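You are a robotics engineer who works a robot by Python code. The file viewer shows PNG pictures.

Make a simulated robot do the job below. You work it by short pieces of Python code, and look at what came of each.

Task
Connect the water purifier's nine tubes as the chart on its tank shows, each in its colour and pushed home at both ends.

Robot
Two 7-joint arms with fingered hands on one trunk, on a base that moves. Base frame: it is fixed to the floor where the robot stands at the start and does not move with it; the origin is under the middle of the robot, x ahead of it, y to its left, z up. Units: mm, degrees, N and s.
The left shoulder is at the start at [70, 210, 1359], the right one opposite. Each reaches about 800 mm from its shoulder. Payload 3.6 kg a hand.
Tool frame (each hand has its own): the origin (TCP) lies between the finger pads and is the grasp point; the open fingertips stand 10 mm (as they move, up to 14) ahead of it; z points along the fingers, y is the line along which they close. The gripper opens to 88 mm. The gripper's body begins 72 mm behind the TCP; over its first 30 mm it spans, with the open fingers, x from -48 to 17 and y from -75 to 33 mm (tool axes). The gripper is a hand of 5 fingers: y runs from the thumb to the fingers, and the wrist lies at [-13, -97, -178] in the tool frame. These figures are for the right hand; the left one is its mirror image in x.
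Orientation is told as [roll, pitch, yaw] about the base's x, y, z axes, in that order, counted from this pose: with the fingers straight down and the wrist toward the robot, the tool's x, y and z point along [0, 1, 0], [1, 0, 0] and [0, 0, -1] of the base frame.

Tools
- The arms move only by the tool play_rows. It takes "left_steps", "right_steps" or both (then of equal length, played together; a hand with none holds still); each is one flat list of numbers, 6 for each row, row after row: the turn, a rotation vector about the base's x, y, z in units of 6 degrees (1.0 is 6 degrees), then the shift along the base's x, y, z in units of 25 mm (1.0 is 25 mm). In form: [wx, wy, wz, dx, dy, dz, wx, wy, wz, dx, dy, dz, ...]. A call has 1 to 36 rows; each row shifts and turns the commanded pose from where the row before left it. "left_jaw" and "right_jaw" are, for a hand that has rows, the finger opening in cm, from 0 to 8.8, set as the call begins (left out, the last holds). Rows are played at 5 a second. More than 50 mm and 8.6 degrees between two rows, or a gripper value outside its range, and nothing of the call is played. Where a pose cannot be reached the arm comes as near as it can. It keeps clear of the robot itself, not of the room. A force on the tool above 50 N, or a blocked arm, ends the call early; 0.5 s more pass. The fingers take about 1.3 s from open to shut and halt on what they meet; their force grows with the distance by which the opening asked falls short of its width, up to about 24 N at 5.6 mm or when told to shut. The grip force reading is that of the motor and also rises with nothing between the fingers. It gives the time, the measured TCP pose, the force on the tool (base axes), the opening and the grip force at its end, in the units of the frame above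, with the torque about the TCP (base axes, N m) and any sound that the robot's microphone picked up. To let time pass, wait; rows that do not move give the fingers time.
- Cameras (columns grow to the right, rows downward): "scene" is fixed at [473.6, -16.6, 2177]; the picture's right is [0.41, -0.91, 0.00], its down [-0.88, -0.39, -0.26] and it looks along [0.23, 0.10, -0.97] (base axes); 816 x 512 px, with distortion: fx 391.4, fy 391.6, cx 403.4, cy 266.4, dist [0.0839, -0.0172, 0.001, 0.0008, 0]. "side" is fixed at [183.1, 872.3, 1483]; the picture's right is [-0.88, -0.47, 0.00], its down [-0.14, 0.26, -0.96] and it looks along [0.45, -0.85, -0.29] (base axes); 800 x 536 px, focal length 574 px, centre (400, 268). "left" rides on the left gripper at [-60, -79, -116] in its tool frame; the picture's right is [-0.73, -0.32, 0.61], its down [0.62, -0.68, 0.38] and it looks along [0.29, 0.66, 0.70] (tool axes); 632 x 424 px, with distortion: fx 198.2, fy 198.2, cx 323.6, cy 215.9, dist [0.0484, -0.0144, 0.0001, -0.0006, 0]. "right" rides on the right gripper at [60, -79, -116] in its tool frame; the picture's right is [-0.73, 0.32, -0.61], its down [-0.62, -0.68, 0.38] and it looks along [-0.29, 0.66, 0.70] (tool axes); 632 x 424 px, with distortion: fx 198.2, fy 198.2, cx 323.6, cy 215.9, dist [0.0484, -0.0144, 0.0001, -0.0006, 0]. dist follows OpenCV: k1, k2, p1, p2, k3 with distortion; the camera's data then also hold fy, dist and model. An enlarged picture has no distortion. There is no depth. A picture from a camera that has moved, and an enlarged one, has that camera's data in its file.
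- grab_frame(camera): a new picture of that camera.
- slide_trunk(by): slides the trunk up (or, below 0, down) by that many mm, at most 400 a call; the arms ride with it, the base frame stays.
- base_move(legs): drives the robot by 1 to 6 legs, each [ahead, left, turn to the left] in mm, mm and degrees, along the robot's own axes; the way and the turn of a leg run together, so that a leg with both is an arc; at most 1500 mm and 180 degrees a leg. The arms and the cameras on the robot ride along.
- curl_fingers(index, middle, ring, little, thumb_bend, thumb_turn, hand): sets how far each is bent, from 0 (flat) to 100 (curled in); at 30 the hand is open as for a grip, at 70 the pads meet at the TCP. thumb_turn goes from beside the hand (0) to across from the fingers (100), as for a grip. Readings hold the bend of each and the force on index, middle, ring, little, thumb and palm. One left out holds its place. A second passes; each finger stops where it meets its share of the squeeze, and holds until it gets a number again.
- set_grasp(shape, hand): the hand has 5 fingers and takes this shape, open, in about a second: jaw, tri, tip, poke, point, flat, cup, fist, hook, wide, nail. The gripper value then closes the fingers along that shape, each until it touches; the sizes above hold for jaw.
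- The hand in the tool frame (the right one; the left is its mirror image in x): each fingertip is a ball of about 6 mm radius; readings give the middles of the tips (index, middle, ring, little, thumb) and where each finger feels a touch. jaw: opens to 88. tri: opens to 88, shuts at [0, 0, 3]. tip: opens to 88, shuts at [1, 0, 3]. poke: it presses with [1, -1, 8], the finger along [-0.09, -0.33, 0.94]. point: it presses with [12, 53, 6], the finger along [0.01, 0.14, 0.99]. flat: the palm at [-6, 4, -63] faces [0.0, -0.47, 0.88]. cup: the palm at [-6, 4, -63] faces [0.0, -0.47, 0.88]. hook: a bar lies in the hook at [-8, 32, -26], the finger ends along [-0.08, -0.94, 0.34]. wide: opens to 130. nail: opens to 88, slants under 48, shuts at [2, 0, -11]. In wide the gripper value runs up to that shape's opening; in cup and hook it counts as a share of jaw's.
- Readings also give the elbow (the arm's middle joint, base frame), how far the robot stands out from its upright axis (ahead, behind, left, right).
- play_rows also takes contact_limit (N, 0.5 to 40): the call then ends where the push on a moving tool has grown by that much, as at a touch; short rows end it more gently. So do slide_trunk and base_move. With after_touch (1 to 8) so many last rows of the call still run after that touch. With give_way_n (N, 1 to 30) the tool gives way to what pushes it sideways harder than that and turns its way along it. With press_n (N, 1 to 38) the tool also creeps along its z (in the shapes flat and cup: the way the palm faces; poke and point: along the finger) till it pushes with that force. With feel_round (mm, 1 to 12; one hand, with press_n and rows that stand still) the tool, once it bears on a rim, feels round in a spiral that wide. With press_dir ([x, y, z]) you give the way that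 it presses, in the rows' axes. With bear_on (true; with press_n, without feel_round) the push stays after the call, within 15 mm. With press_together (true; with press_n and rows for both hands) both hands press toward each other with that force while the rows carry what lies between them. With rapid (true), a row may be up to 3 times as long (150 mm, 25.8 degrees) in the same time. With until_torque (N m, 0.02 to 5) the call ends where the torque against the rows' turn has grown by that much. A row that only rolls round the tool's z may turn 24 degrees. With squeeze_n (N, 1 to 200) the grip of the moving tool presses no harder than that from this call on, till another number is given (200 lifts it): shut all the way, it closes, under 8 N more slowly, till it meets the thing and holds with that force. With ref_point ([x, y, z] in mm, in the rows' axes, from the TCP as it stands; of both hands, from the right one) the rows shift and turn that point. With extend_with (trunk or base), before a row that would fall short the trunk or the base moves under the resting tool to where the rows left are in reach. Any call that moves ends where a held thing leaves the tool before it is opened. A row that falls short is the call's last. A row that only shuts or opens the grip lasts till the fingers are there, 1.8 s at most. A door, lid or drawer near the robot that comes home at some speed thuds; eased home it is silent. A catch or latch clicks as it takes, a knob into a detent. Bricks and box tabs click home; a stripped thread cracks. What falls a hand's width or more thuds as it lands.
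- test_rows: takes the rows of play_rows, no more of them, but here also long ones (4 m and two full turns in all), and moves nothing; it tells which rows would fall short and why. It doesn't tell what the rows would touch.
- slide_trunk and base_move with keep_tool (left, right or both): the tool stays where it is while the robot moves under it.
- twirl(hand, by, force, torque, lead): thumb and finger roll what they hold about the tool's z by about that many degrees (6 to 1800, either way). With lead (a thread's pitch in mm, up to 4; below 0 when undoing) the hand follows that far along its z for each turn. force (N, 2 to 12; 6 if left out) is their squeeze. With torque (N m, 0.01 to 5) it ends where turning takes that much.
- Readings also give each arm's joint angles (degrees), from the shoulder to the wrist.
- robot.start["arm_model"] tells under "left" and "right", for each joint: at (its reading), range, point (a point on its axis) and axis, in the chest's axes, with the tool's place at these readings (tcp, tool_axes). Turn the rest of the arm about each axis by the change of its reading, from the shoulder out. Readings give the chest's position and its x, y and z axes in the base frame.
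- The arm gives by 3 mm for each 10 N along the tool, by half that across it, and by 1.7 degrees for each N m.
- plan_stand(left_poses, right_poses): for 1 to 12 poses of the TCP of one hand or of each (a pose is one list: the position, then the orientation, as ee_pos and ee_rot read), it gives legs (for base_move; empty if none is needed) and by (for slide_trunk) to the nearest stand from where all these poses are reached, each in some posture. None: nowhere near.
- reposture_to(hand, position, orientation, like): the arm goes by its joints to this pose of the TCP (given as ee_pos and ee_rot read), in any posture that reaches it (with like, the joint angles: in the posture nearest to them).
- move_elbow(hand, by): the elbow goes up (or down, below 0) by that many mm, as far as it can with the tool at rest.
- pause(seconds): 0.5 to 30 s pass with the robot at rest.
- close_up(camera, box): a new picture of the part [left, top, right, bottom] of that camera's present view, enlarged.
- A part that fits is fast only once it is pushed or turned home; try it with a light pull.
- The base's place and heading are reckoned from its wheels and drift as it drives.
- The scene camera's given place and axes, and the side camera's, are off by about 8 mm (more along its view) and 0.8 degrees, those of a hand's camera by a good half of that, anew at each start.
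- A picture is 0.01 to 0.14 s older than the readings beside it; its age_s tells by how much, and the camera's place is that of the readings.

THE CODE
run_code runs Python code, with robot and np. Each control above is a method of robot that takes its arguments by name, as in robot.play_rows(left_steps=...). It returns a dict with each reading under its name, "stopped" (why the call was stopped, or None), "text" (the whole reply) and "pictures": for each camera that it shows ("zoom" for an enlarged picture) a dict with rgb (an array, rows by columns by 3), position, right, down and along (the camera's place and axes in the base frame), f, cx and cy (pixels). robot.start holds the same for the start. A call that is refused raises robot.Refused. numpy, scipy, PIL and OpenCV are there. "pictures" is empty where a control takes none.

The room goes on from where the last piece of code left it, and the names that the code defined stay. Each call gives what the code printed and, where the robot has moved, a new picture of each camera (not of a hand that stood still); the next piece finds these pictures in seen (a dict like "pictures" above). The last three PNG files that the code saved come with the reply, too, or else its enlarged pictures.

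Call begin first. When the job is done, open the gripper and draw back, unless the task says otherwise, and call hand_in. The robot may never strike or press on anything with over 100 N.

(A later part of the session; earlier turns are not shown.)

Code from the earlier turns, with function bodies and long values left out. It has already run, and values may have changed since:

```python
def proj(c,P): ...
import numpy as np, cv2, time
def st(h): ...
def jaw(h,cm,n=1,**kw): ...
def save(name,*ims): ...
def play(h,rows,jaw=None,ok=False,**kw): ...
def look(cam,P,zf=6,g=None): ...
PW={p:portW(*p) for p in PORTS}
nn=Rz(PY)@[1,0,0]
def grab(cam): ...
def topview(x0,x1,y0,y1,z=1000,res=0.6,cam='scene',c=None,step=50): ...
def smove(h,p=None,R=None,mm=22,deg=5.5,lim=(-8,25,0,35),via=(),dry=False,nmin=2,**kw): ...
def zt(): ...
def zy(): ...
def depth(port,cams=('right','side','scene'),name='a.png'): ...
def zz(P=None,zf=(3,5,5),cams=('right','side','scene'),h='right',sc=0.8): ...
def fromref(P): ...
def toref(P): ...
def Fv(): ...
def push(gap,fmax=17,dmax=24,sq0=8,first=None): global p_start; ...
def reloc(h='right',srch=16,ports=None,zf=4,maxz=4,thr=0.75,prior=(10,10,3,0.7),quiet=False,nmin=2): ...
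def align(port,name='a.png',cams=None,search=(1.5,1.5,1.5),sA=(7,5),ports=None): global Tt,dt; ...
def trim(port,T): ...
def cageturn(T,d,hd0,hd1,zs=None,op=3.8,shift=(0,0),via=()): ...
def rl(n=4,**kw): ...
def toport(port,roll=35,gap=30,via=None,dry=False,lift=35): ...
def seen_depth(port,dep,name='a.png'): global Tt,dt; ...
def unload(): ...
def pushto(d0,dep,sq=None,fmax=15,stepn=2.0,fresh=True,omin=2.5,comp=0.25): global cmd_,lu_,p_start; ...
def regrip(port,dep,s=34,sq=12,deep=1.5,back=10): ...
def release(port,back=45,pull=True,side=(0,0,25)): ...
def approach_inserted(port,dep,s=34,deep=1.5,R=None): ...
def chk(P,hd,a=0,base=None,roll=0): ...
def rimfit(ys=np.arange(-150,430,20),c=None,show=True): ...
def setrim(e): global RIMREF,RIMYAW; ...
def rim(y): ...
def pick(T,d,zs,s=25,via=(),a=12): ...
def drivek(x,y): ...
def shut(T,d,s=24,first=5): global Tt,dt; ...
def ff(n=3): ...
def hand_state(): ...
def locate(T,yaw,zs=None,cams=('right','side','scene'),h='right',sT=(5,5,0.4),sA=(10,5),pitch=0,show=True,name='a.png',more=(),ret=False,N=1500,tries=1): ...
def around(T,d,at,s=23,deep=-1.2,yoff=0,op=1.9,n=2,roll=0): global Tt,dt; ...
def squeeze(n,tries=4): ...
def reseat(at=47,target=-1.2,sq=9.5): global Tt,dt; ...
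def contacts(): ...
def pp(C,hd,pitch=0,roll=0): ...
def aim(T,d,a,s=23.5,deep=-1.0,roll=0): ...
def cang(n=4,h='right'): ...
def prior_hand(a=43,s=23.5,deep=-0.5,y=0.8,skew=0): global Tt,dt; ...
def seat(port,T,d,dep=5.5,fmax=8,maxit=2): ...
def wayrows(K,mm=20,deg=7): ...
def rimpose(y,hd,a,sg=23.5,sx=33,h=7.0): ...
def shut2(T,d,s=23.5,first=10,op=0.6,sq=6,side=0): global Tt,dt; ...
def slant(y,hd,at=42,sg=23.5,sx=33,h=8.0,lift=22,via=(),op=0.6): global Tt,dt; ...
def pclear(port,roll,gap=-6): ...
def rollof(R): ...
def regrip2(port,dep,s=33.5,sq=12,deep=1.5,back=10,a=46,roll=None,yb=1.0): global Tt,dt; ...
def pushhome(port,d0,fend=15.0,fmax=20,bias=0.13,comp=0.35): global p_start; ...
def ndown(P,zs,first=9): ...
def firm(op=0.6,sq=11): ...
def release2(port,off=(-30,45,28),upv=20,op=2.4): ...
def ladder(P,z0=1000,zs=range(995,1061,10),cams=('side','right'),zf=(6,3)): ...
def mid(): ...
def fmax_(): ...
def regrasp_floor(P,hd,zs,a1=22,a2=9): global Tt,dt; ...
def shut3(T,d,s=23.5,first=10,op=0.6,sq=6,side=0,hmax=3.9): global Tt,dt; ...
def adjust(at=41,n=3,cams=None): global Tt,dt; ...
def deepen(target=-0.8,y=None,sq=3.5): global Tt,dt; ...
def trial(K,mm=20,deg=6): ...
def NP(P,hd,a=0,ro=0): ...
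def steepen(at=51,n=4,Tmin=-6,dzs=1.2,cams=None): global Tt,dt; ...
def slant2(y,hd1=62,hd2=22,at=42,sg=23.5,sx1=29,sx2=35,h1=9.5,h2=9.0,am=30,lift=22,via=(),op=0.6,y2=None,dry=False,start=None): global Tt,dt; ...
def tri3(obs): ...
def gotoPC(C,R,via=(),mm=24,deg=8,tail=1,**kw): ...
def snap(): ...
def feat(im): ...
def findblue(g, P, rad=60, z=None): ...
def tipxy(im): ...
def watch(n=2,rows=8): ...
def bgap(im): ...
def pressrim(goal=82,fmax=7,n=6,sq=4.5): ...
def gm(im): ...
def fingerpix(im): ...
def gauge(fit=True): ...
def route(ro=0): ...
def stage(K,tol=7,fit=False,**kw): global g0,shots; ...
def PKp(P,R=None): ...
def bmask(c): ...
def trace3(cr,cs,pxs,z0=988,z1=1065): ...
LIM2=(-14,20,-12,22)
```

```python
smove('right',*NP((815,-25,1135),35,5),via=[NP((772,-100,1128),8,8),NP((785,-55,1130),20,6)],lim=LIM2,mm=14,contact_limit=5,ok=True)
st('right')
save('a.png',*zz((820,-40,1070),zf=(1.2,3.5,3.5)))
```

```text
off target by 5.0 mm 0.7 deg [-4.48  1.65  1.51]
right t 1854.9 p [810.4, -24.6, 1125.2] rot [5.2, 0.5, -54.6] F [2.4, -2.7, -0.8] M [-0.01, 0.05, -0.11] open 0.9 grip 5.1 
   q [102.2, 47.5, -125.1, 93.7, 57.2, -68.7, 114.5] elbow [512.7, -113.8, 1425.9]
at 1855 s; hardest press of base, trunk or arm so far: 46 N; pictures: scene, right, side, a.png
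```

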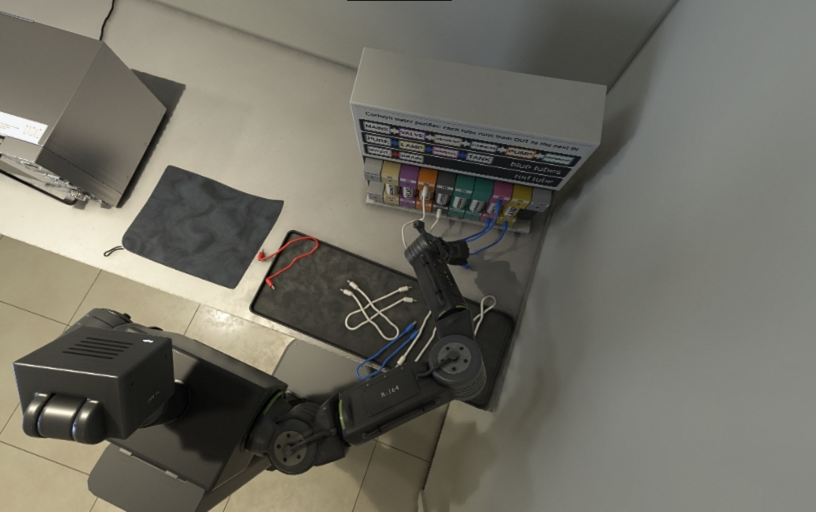

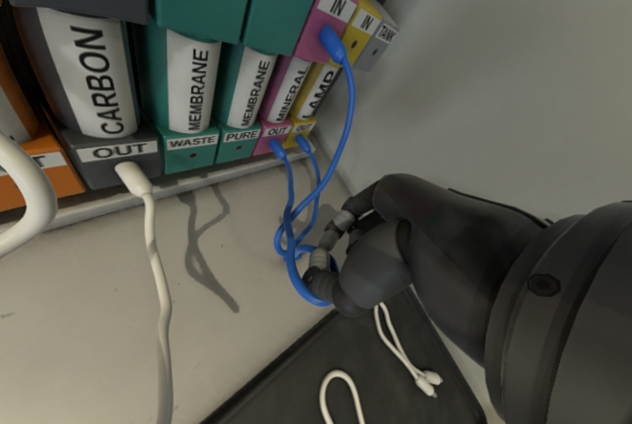

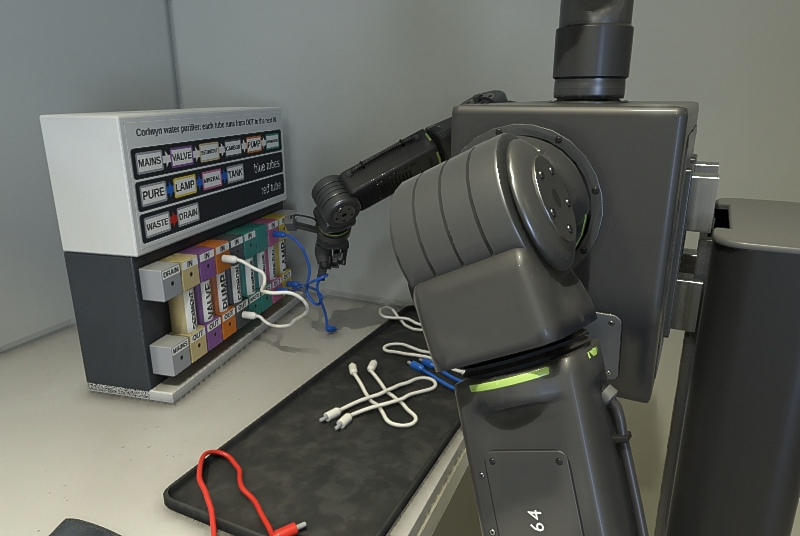

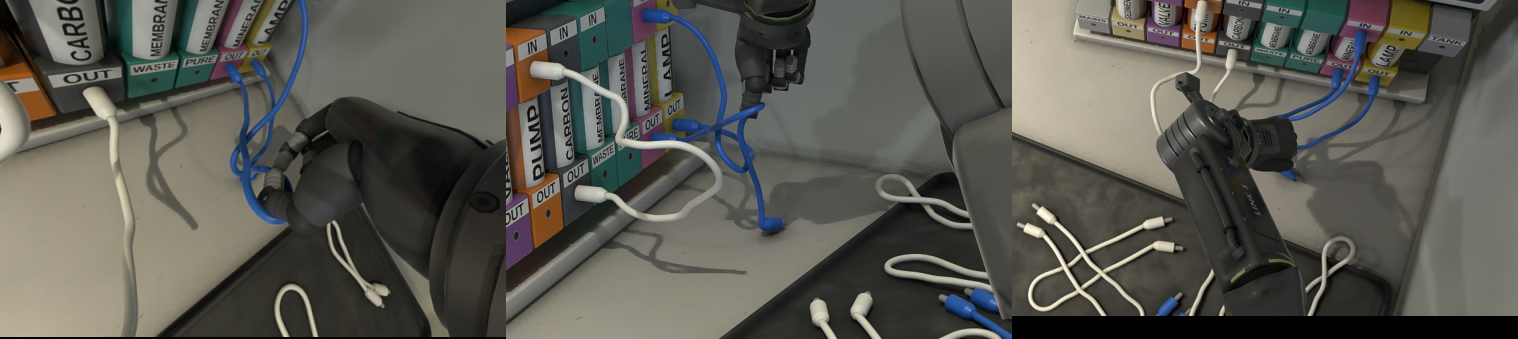

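```python
save('a.png',look('side',(830,-50,1075),5)); save('b.png',look('right',(840,-60,1080),2.5),look('scene',(850,-70,1060),5))
```

```text
at 1855 s; hardest press of base, trunk or arm so far: 46 N; pictures: a.png, b.png
```

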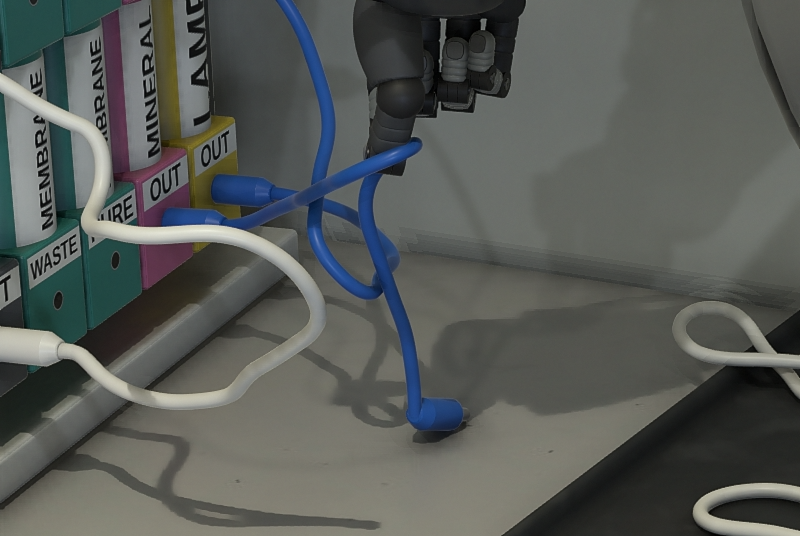

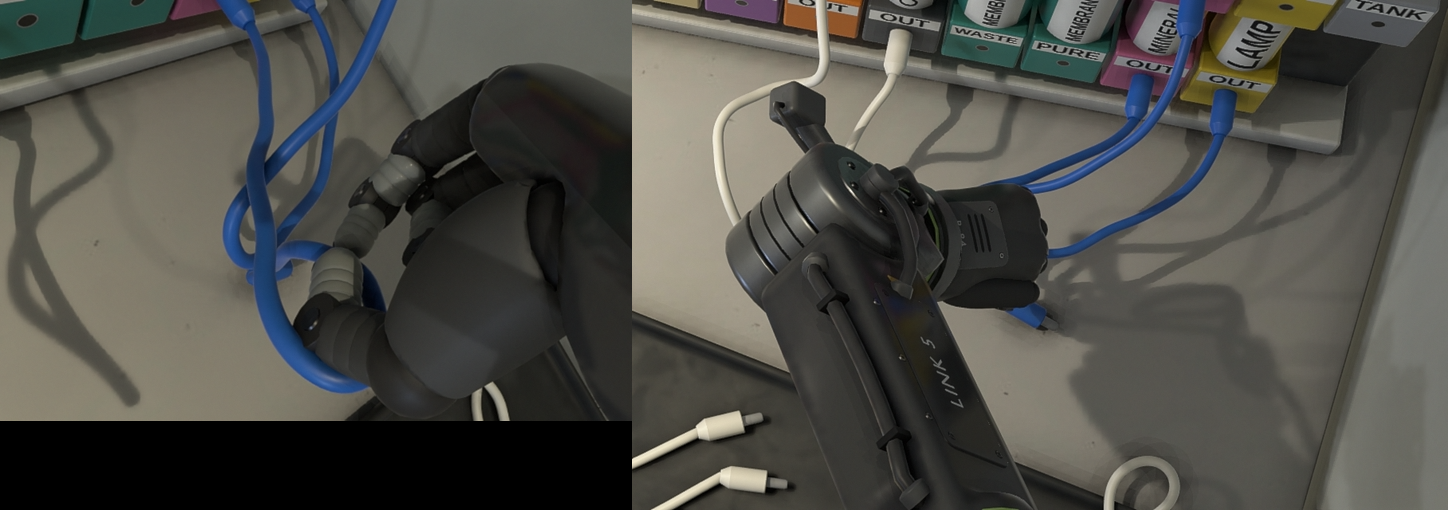

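```python
smove('right',*NP((820,-5,1172),5,8),via=[NP((815,-20,1140),18,7)],lim=LIM2,mm=14,contact_limit=3,ok=True)
st('right')
save('a.png',look('side',(830,-50,1090),4.5),look('right',(840,-60,1080),2))
```

```text
>> stopped in row 7 (right hand): the force on the tool changed by as much as was asked; the commanded pose now lies on the row's line, as far along as the tool got
  off target by 17.4 mm 4.9 deg [ -0.66  -7.23 -15.86]
right t 1857.5 p [819.2, -13.2, 1144.8] rot [7.5, -0.2, -80.1] F [2.2, -2.7, -2.1] M [-0.04, 0.05, -0.1] open 0.9 grip 5.1 
   q [105.9, 36.5, -129.5, 85.8, 70.8, -79.4, 134.9] elbow [544.8, -69.5, 1449.6]
at 1858 s; hardest press of base, trunk or arm so far: 46 N; pictures: scene, right, side, a.png
```

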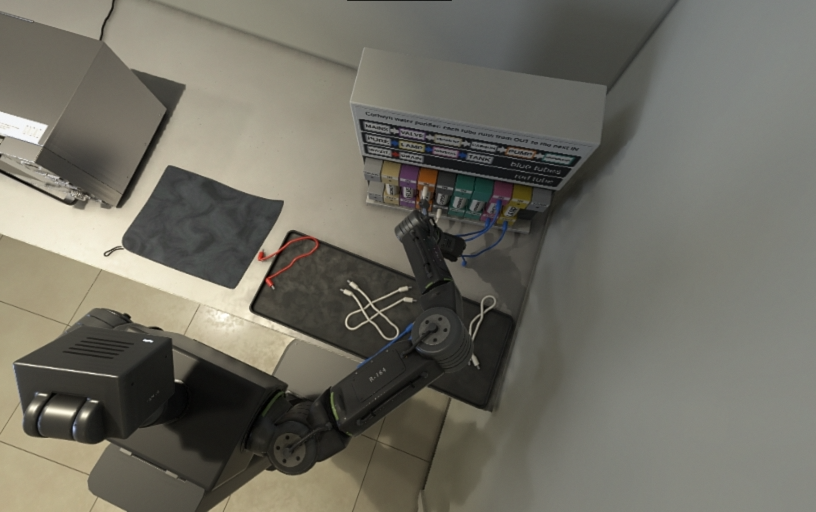

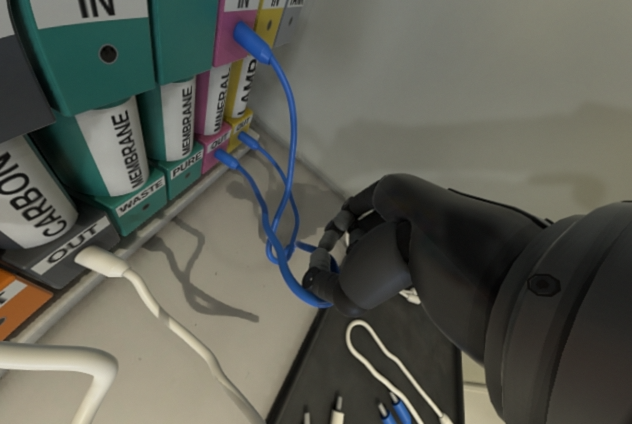

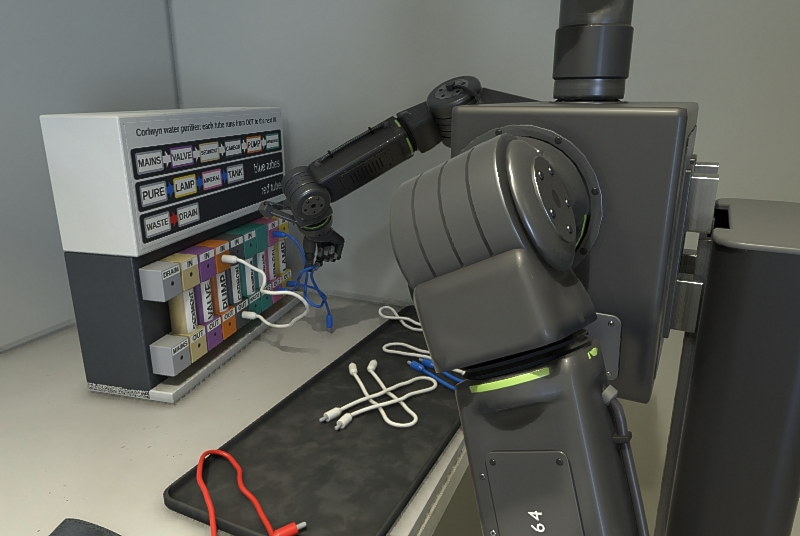

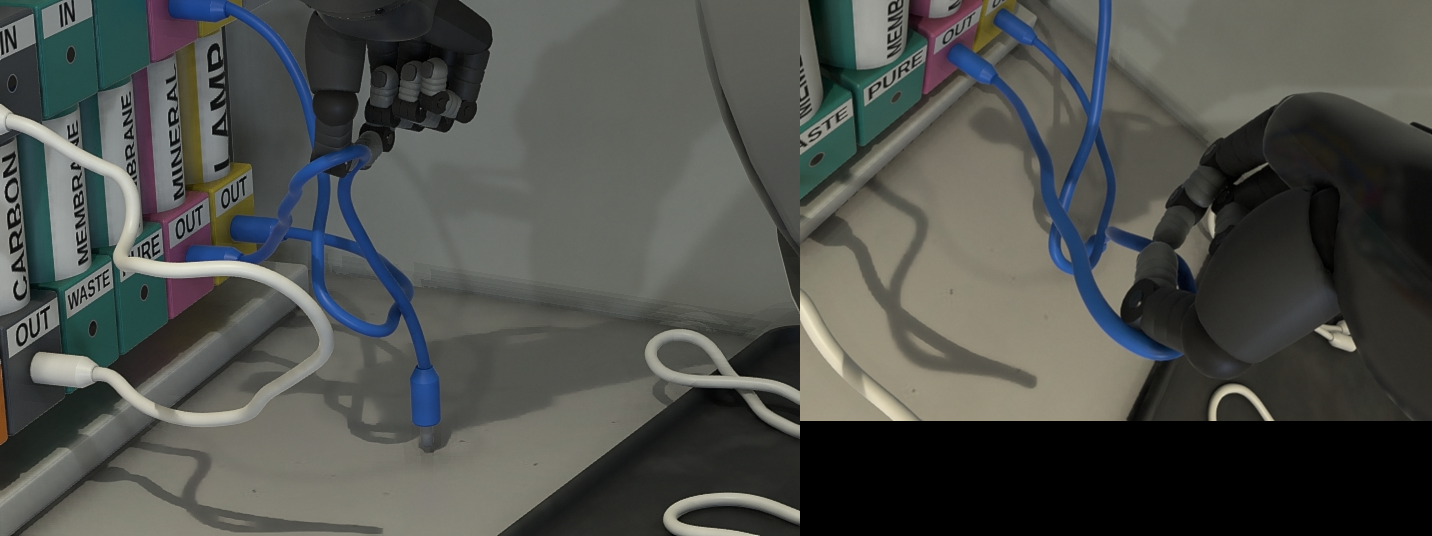

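```python
save('a.png',look('side',(820,-60,1060),6),look('right',(825,-60,1060),5))
save('b.png',look('scene',(820,-60,1060),6))
```

```text
at 1859 s; hardest press of base, trunk or arm so far: 46 N; pictures: a.png, b.png
```

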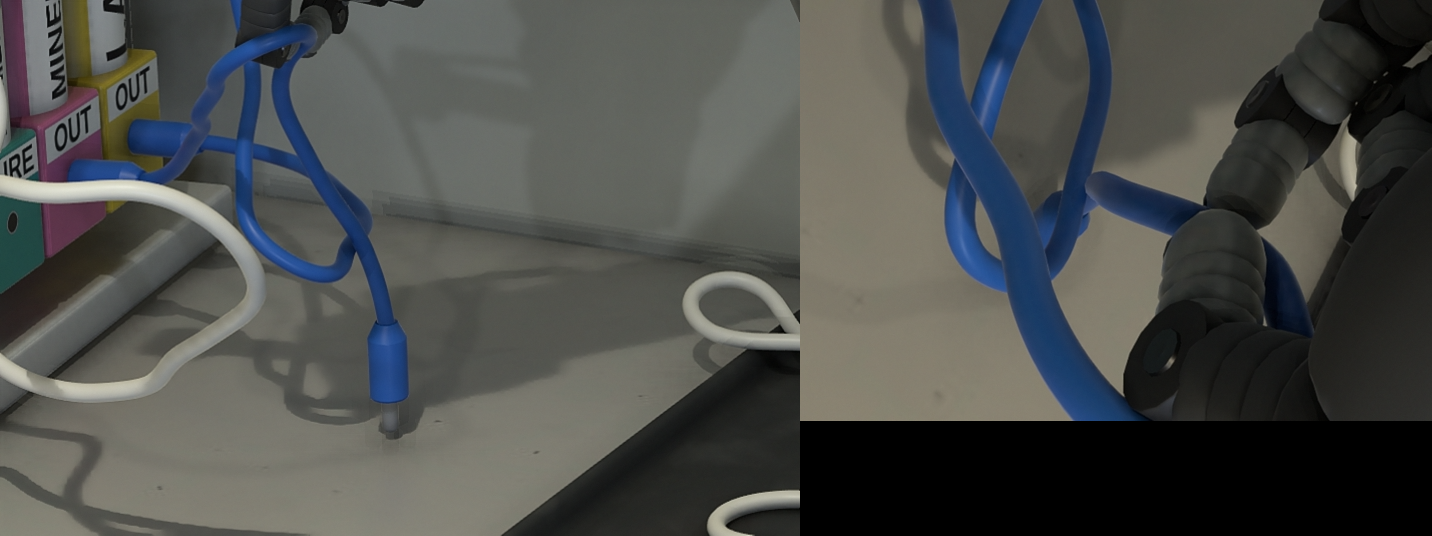

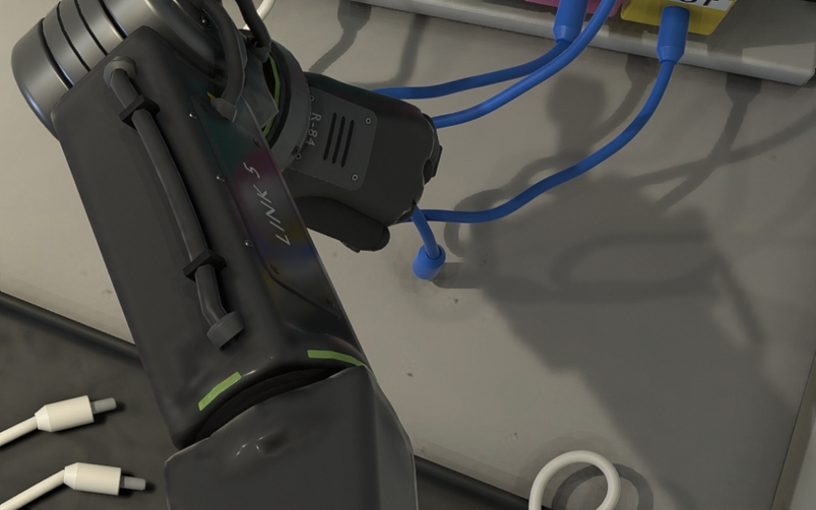

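```python
smove('right',*NP((822,5,1045),8,8),via=[NP((828,12,1120),8,8),NP((826,20,1080),8,8)],lim=LIM2,mm=14,contact_limit=4,ok=True)
st('right')
save('a.png',look('side',(830,-50,1050),4.5),look('right',(840,-50,1030),1.5))
```

```text
right t 1864.9 p [819.7, 3.4, 1035.2] rot [8.2, -0.3, -82.1] F [1.9, -0.4, -0.9] M [0.03, -0.03, 0.01] open 0.3 grip 3.1 
   q [92.0, 28.0, -132.5, 74.8, 67.8, -71.2, 143.8] elbow [571.5, -30.2, 1387.5]
at 1865 s; hardest press of base, trunk or arm so far: 46 N; pictures: scene, right, side, a.png
```

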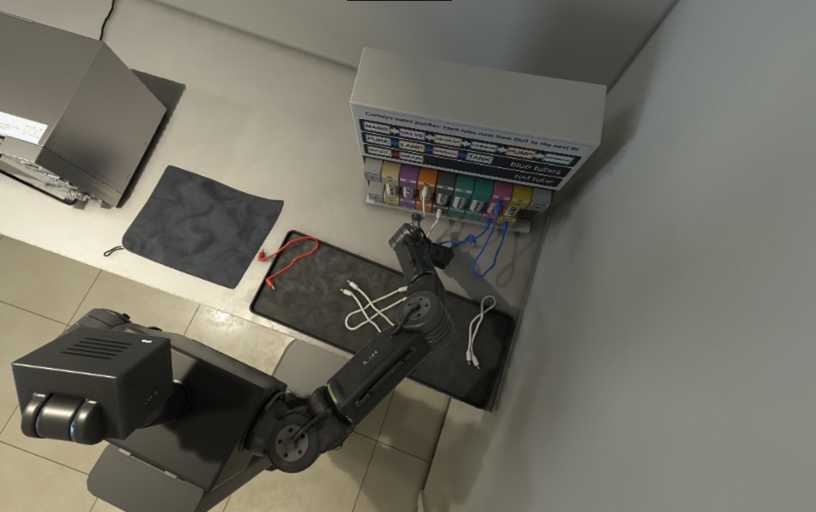

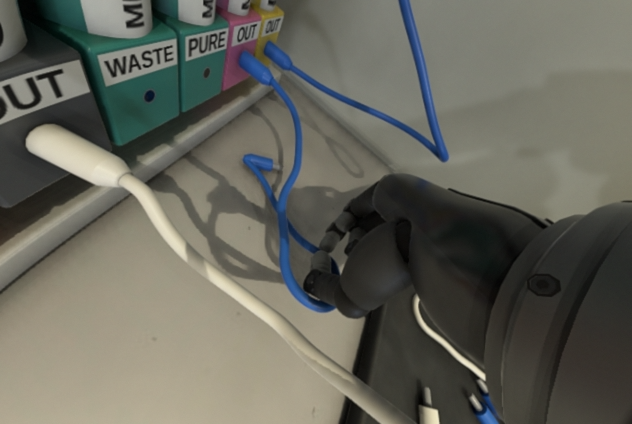

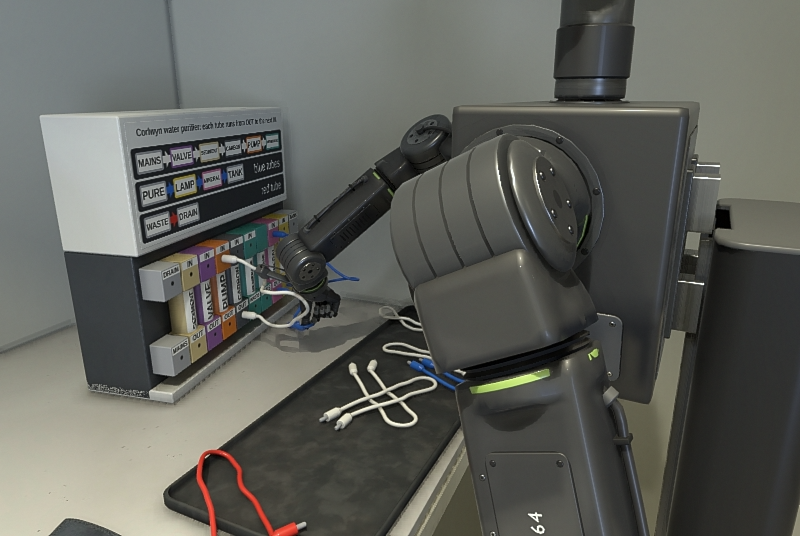

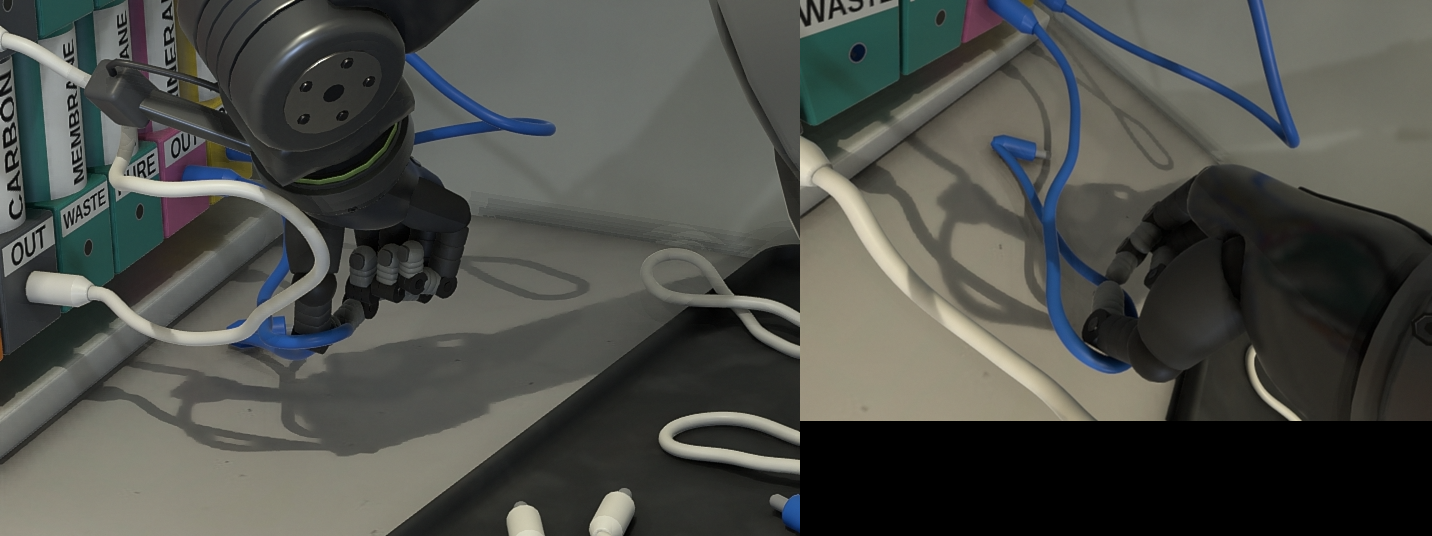

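```python
smove('right',*NP((808,2,1001),20,6),lim=LIM2,mm=12,contact_limit=4,ok=True)
st('right')
jaw('right',1.6,2); jaw('right',3.0,3)
smove('right',*NP((770,-10,1110),25,6),via=[NP((806,0,1050),20,6)],lim=LIM2,mm=14)
save('a.png',topview(700,1000,-250,150,z=995,res=0.55)); save('b.png',look('side',(830,-50,1030),4.5),look('right',(840,-50,1010),1.7))
```

```text
>> stopped in row 6 (right hand): the force on the tool changed by as much as was asked; the commanded pose now lies on the row's line, as far along as the tool got
  off target by 7.2 mm 1.3 deg [3.86 0.   6.13]
right t 1867.6 p [811.6, 0.9, 995.8] rot [6.3, 0.2, -71.2] F [2.7, -1.7, 1.8] M [0.07, 0.03, -0.07] open 0.1 grip 5.3 
   q [86.2, 31.4, -129.3, 75.9, 58.3, -66.3, 137.5] elbow [564.3, -45.4, 1360.1]
  off target by 8.4 mm 1.1 deg [ 4.96 -3.98 -5.47]
at 1875 s; hardest press of base, trunk or arm so far: 46 N; pictures: scene, right, side, a.png, b.png
```

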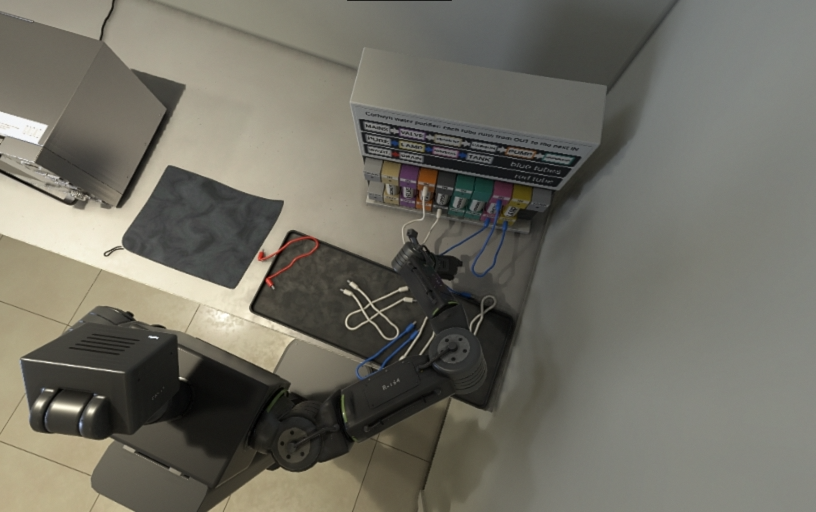

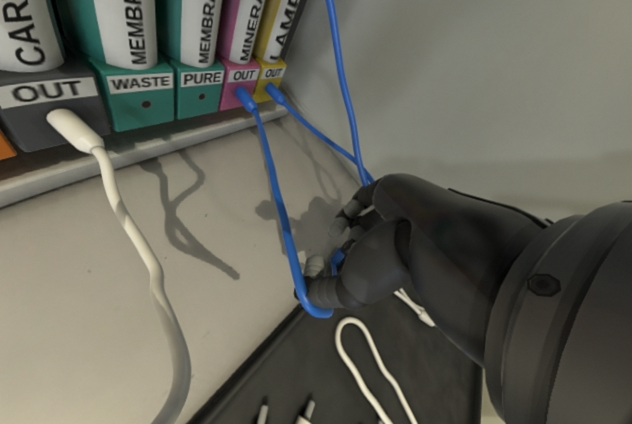

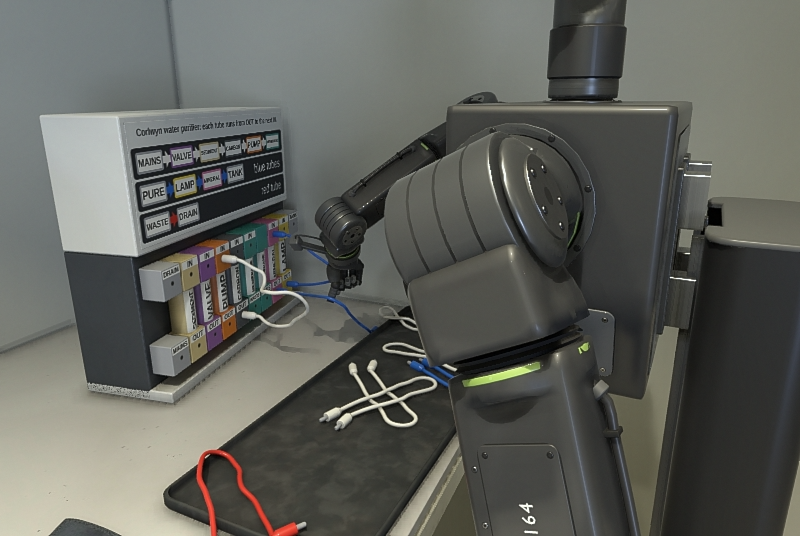

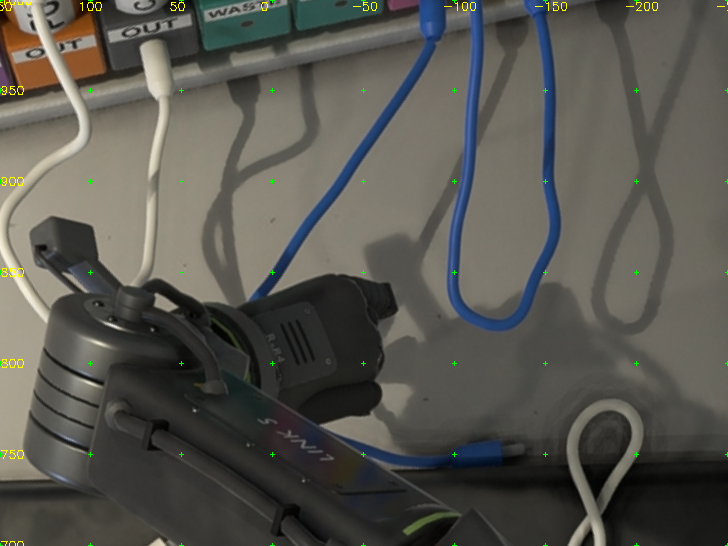

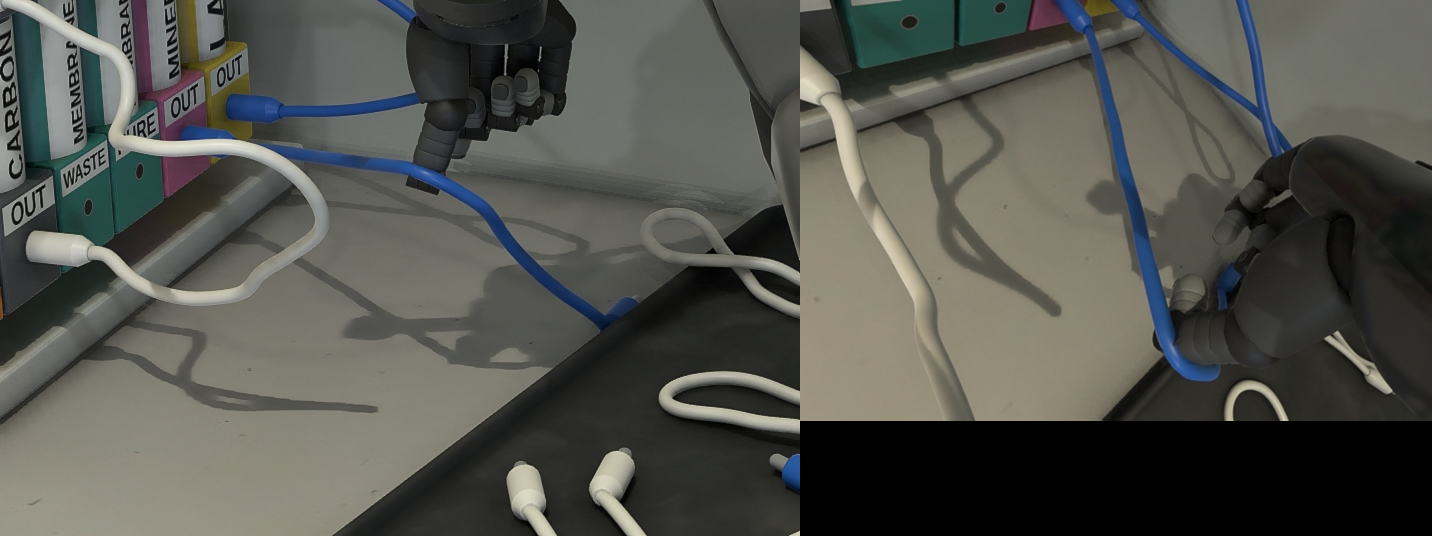

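```python
st('right')
smove('right',*NP((815,-35,1040),25,6),via=[NP((795,-15,1075),25,6)],lim=LIM2,mm=12)
st('right')
save('b.png',look('side',(800,-50,1030),4.5),look('right',(800,-30,1010),1.5))
```

```text
right t 1873.9 p [774.8, -15.1, 1093.2] rot [5.5, 0.2, -66.0] F [18.7, -11.2, -4.9] M [0.04, 0.36, -0.61] open 36.3 grip 0.1 
   q [101.9, 45.4, -129.8, 100.4, 56.6, -75.2, 133.5] elbow [522.8, -106.2, 1425.5]
  off target by 8.3 mm 1.6 deg [-4.94  4.92  4.43]
right t 1879.6 p [809.9, -31.2, 1033.1] rot [6.5, -0.7, -63.7] F [0.3, 0.4, 0.2] M [-0.02, 0.0, -0.01] open 33.6 grip 0.1 
   q [90.9, 40.8, -127.8, 84.1, 52.8, -65.1, 129.2] elbow [537.6, -86.8, 1379.1]
at 1880 s; hardest press of base, trunk or arm so far: 46 N; pictures: scene, right, side, b.png
```

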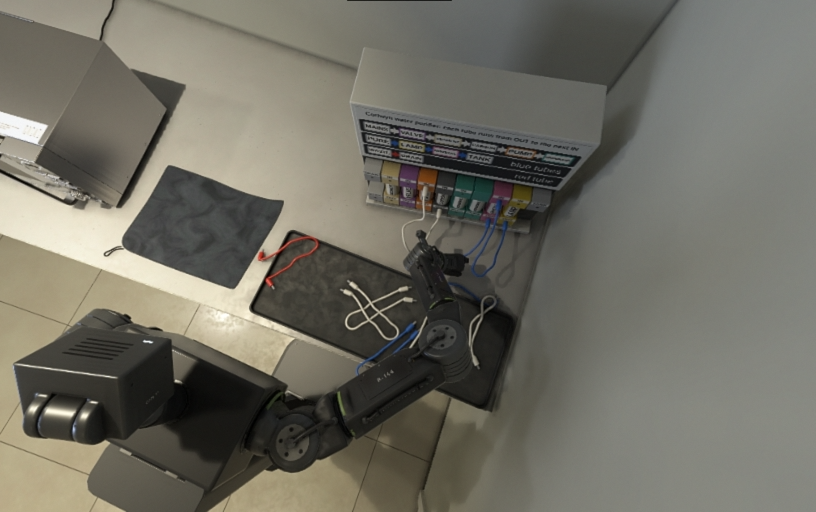

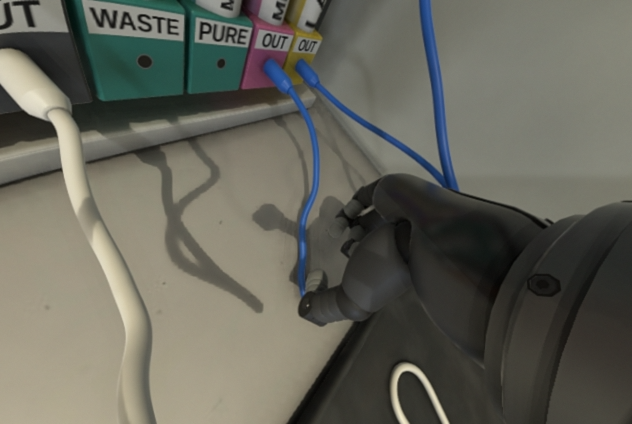

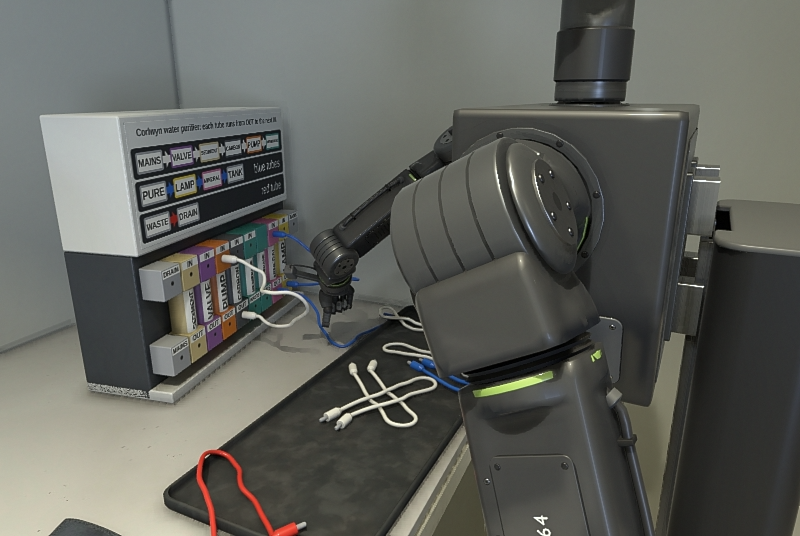

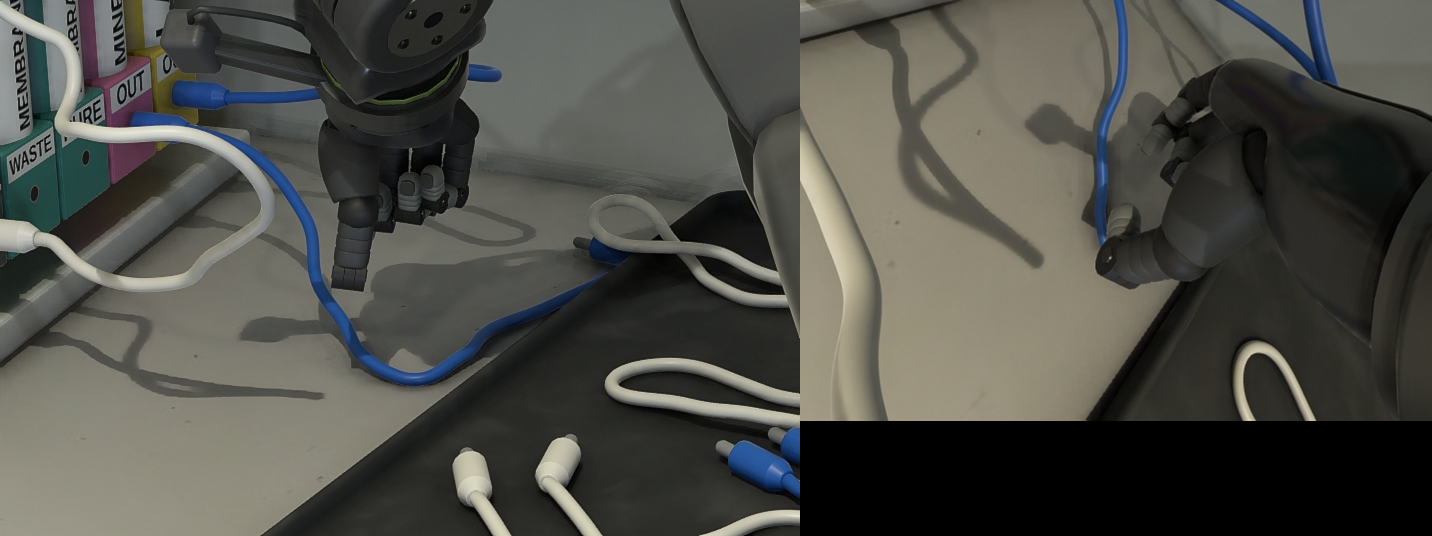

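```python
smove('right',*NP((830,0,1110),40,6),lim=LIM2,mm=14,contact_limit=3,ok=True)
st('right'); rl()
im=depth(('B',7),name=None); im2=depth(('B',8),name=None)
save('a.png',topview(680,1000,-270,100,z=995,res=0.5)); save('b.png',im,im2)
```

```text
right t 1883.8 p [829.8, -0.5, 1098.6] rot [5.9, -0.1, -49.9] F [-0.7, 0.1, 0.9] M [0.04, 0.04, 0.0] open 32.4 grip 0.0 
   q [96.4, 43.8, -121.9, 89.1, 53.8, -65.2, 113.0] elbow [530.9, -99.2, 1407.0]
reloc [('B3', 0.98), ('B5', 0.96), ('B6', 0.96)] change [-0.8  -0.89 -0.28  0.03] rms 0.02
fit T [ 990.14  -84.67 1059.22] d [ 0.99  0.16 -0.  ] yaw 9.5 pitch -0.0 ['right 49/50/71', 'side 36/43/71', 'scene 42/50/71']
('B', 7) depth 10.82
fit T [1003.19 -132.78 1059.17] d [ 0.98  0.2  -0.01] yaw 11.5 pitch -0.6 ['right 38/42/71', 'side 38/42/71', 'scene 37/42/71']
('B', 8) depth 13.33
at 1884 s; hardest press of base, trunk or arm so far: 46 N; pictures: scene, right, side, a.png
```

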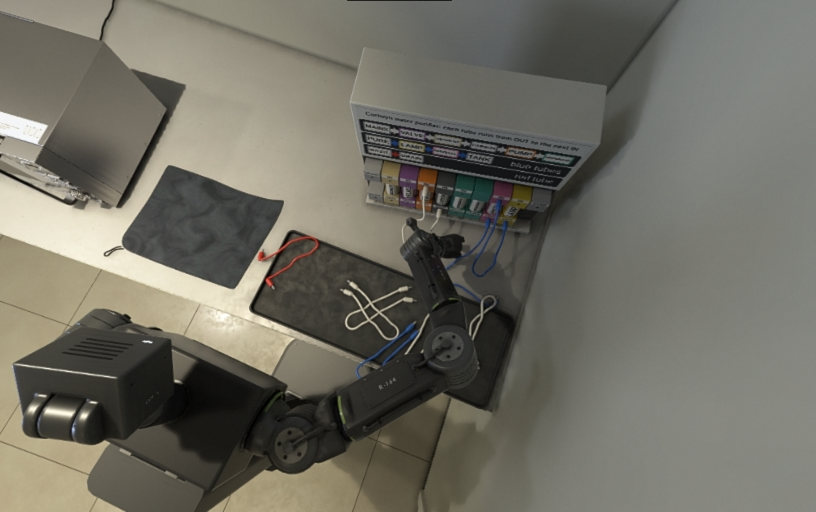

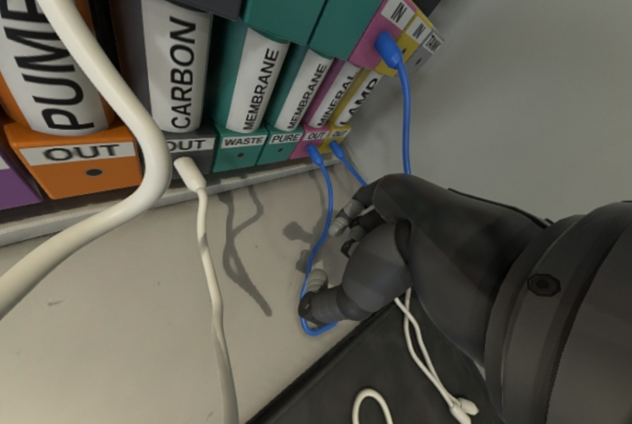

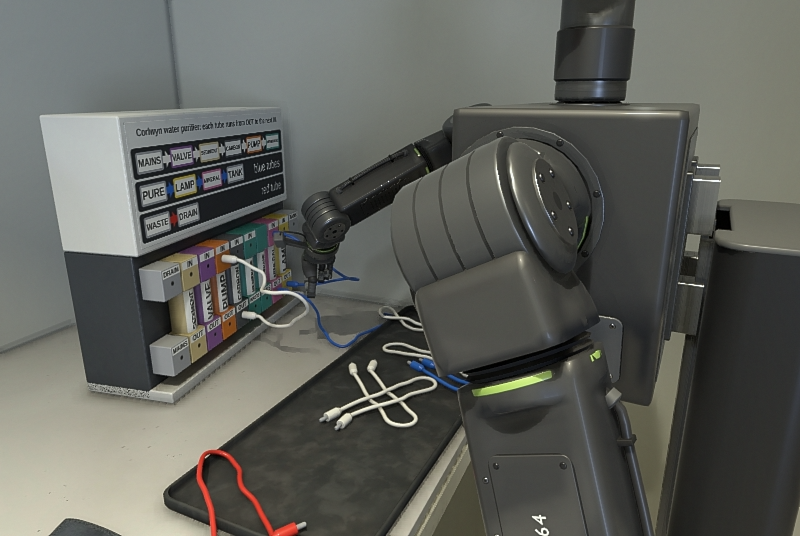

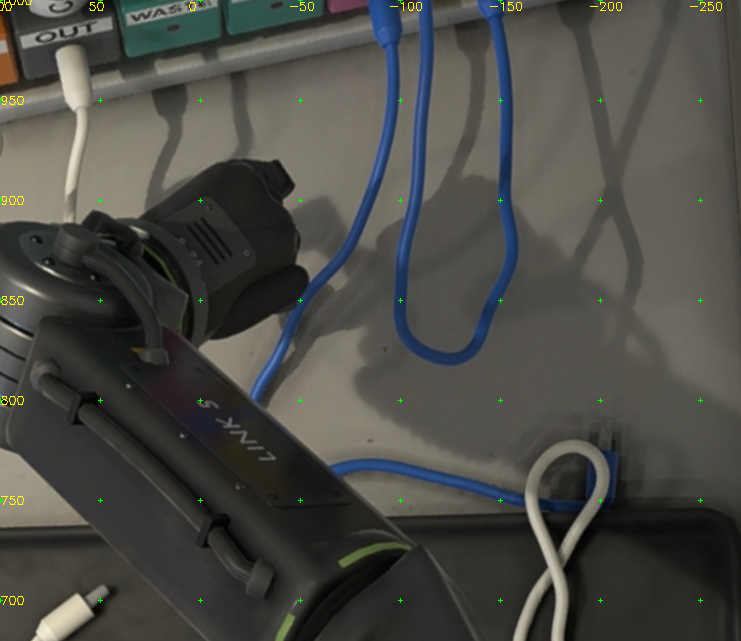

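```python
P=(PW[('B',7)]+PW[('B',8)])/2-nn*12
def crop(c,P,w=130,h=90,sc=3):
    u,v=proj(c,P); u=int(u);v=int(v); im=c['rgb'][max(0,v-h):v+h,max(0,u-w):u+w]; return cv2.resize(im,None,fx=sc,fy=sc,interpolation=cv2.INTER_CUBIC)
save('c.png',crop(look('scene',P,6),P,100,70,3.5),crop(look('right',P,6),P,170,120,2))
save('d.png',im); save('e.png',im2)
```

```text
at 1884 s; hardest press of base, trunk or arm so far: 46 N; pictures: c.png, d.png, e.png
```

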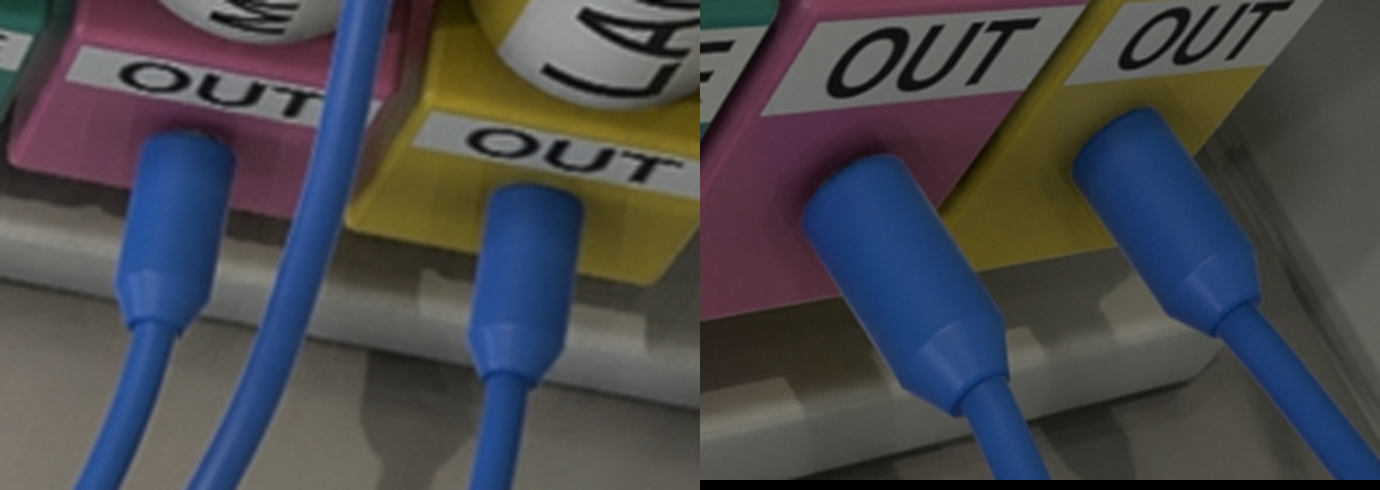

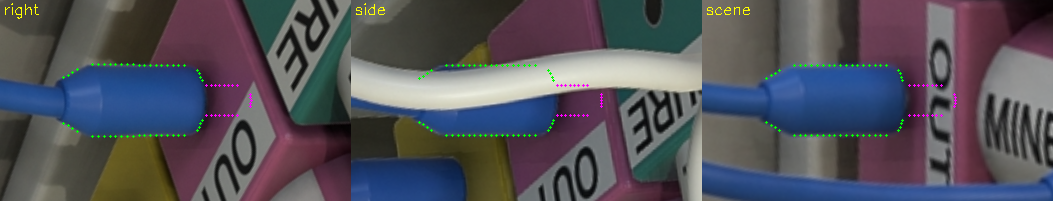

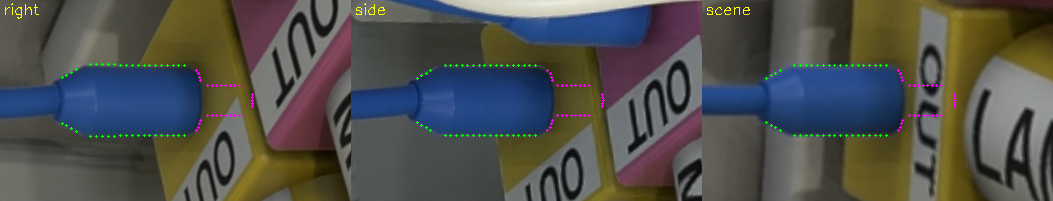

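```python
smove('right',*NP((790,-10,1110),85,0),lim=LIM2,mm=14,contact_limit=3,ok=True)
st('right')
g=grab('right')
save('a.png',topview(700,900,-220,80,z=992,res=0.4,cam='right',c=g),topview(700,900,-220,80,z=992,res=0.4))
save('b.png',look('side',(780,-70,1000),5))
```

```text
right t 1886.6 p [791.5, -12.1, 1097.4] rot [0.1, 0.2, -5.3] F [1.3, -0.6, 0.0] M [-0.01, -0.01, 0.06] open 32.4 grip 0.0 
   q [96.9, 59.5, -121.4, 99.0, 52.1, -42.1, 66.7] elbow [467.6, -155.5, 1402.8]
at 1887 s; hardest press of base, trunk or arm so far: 46 N; pictures: scene, right, side, a.png, b.png
```

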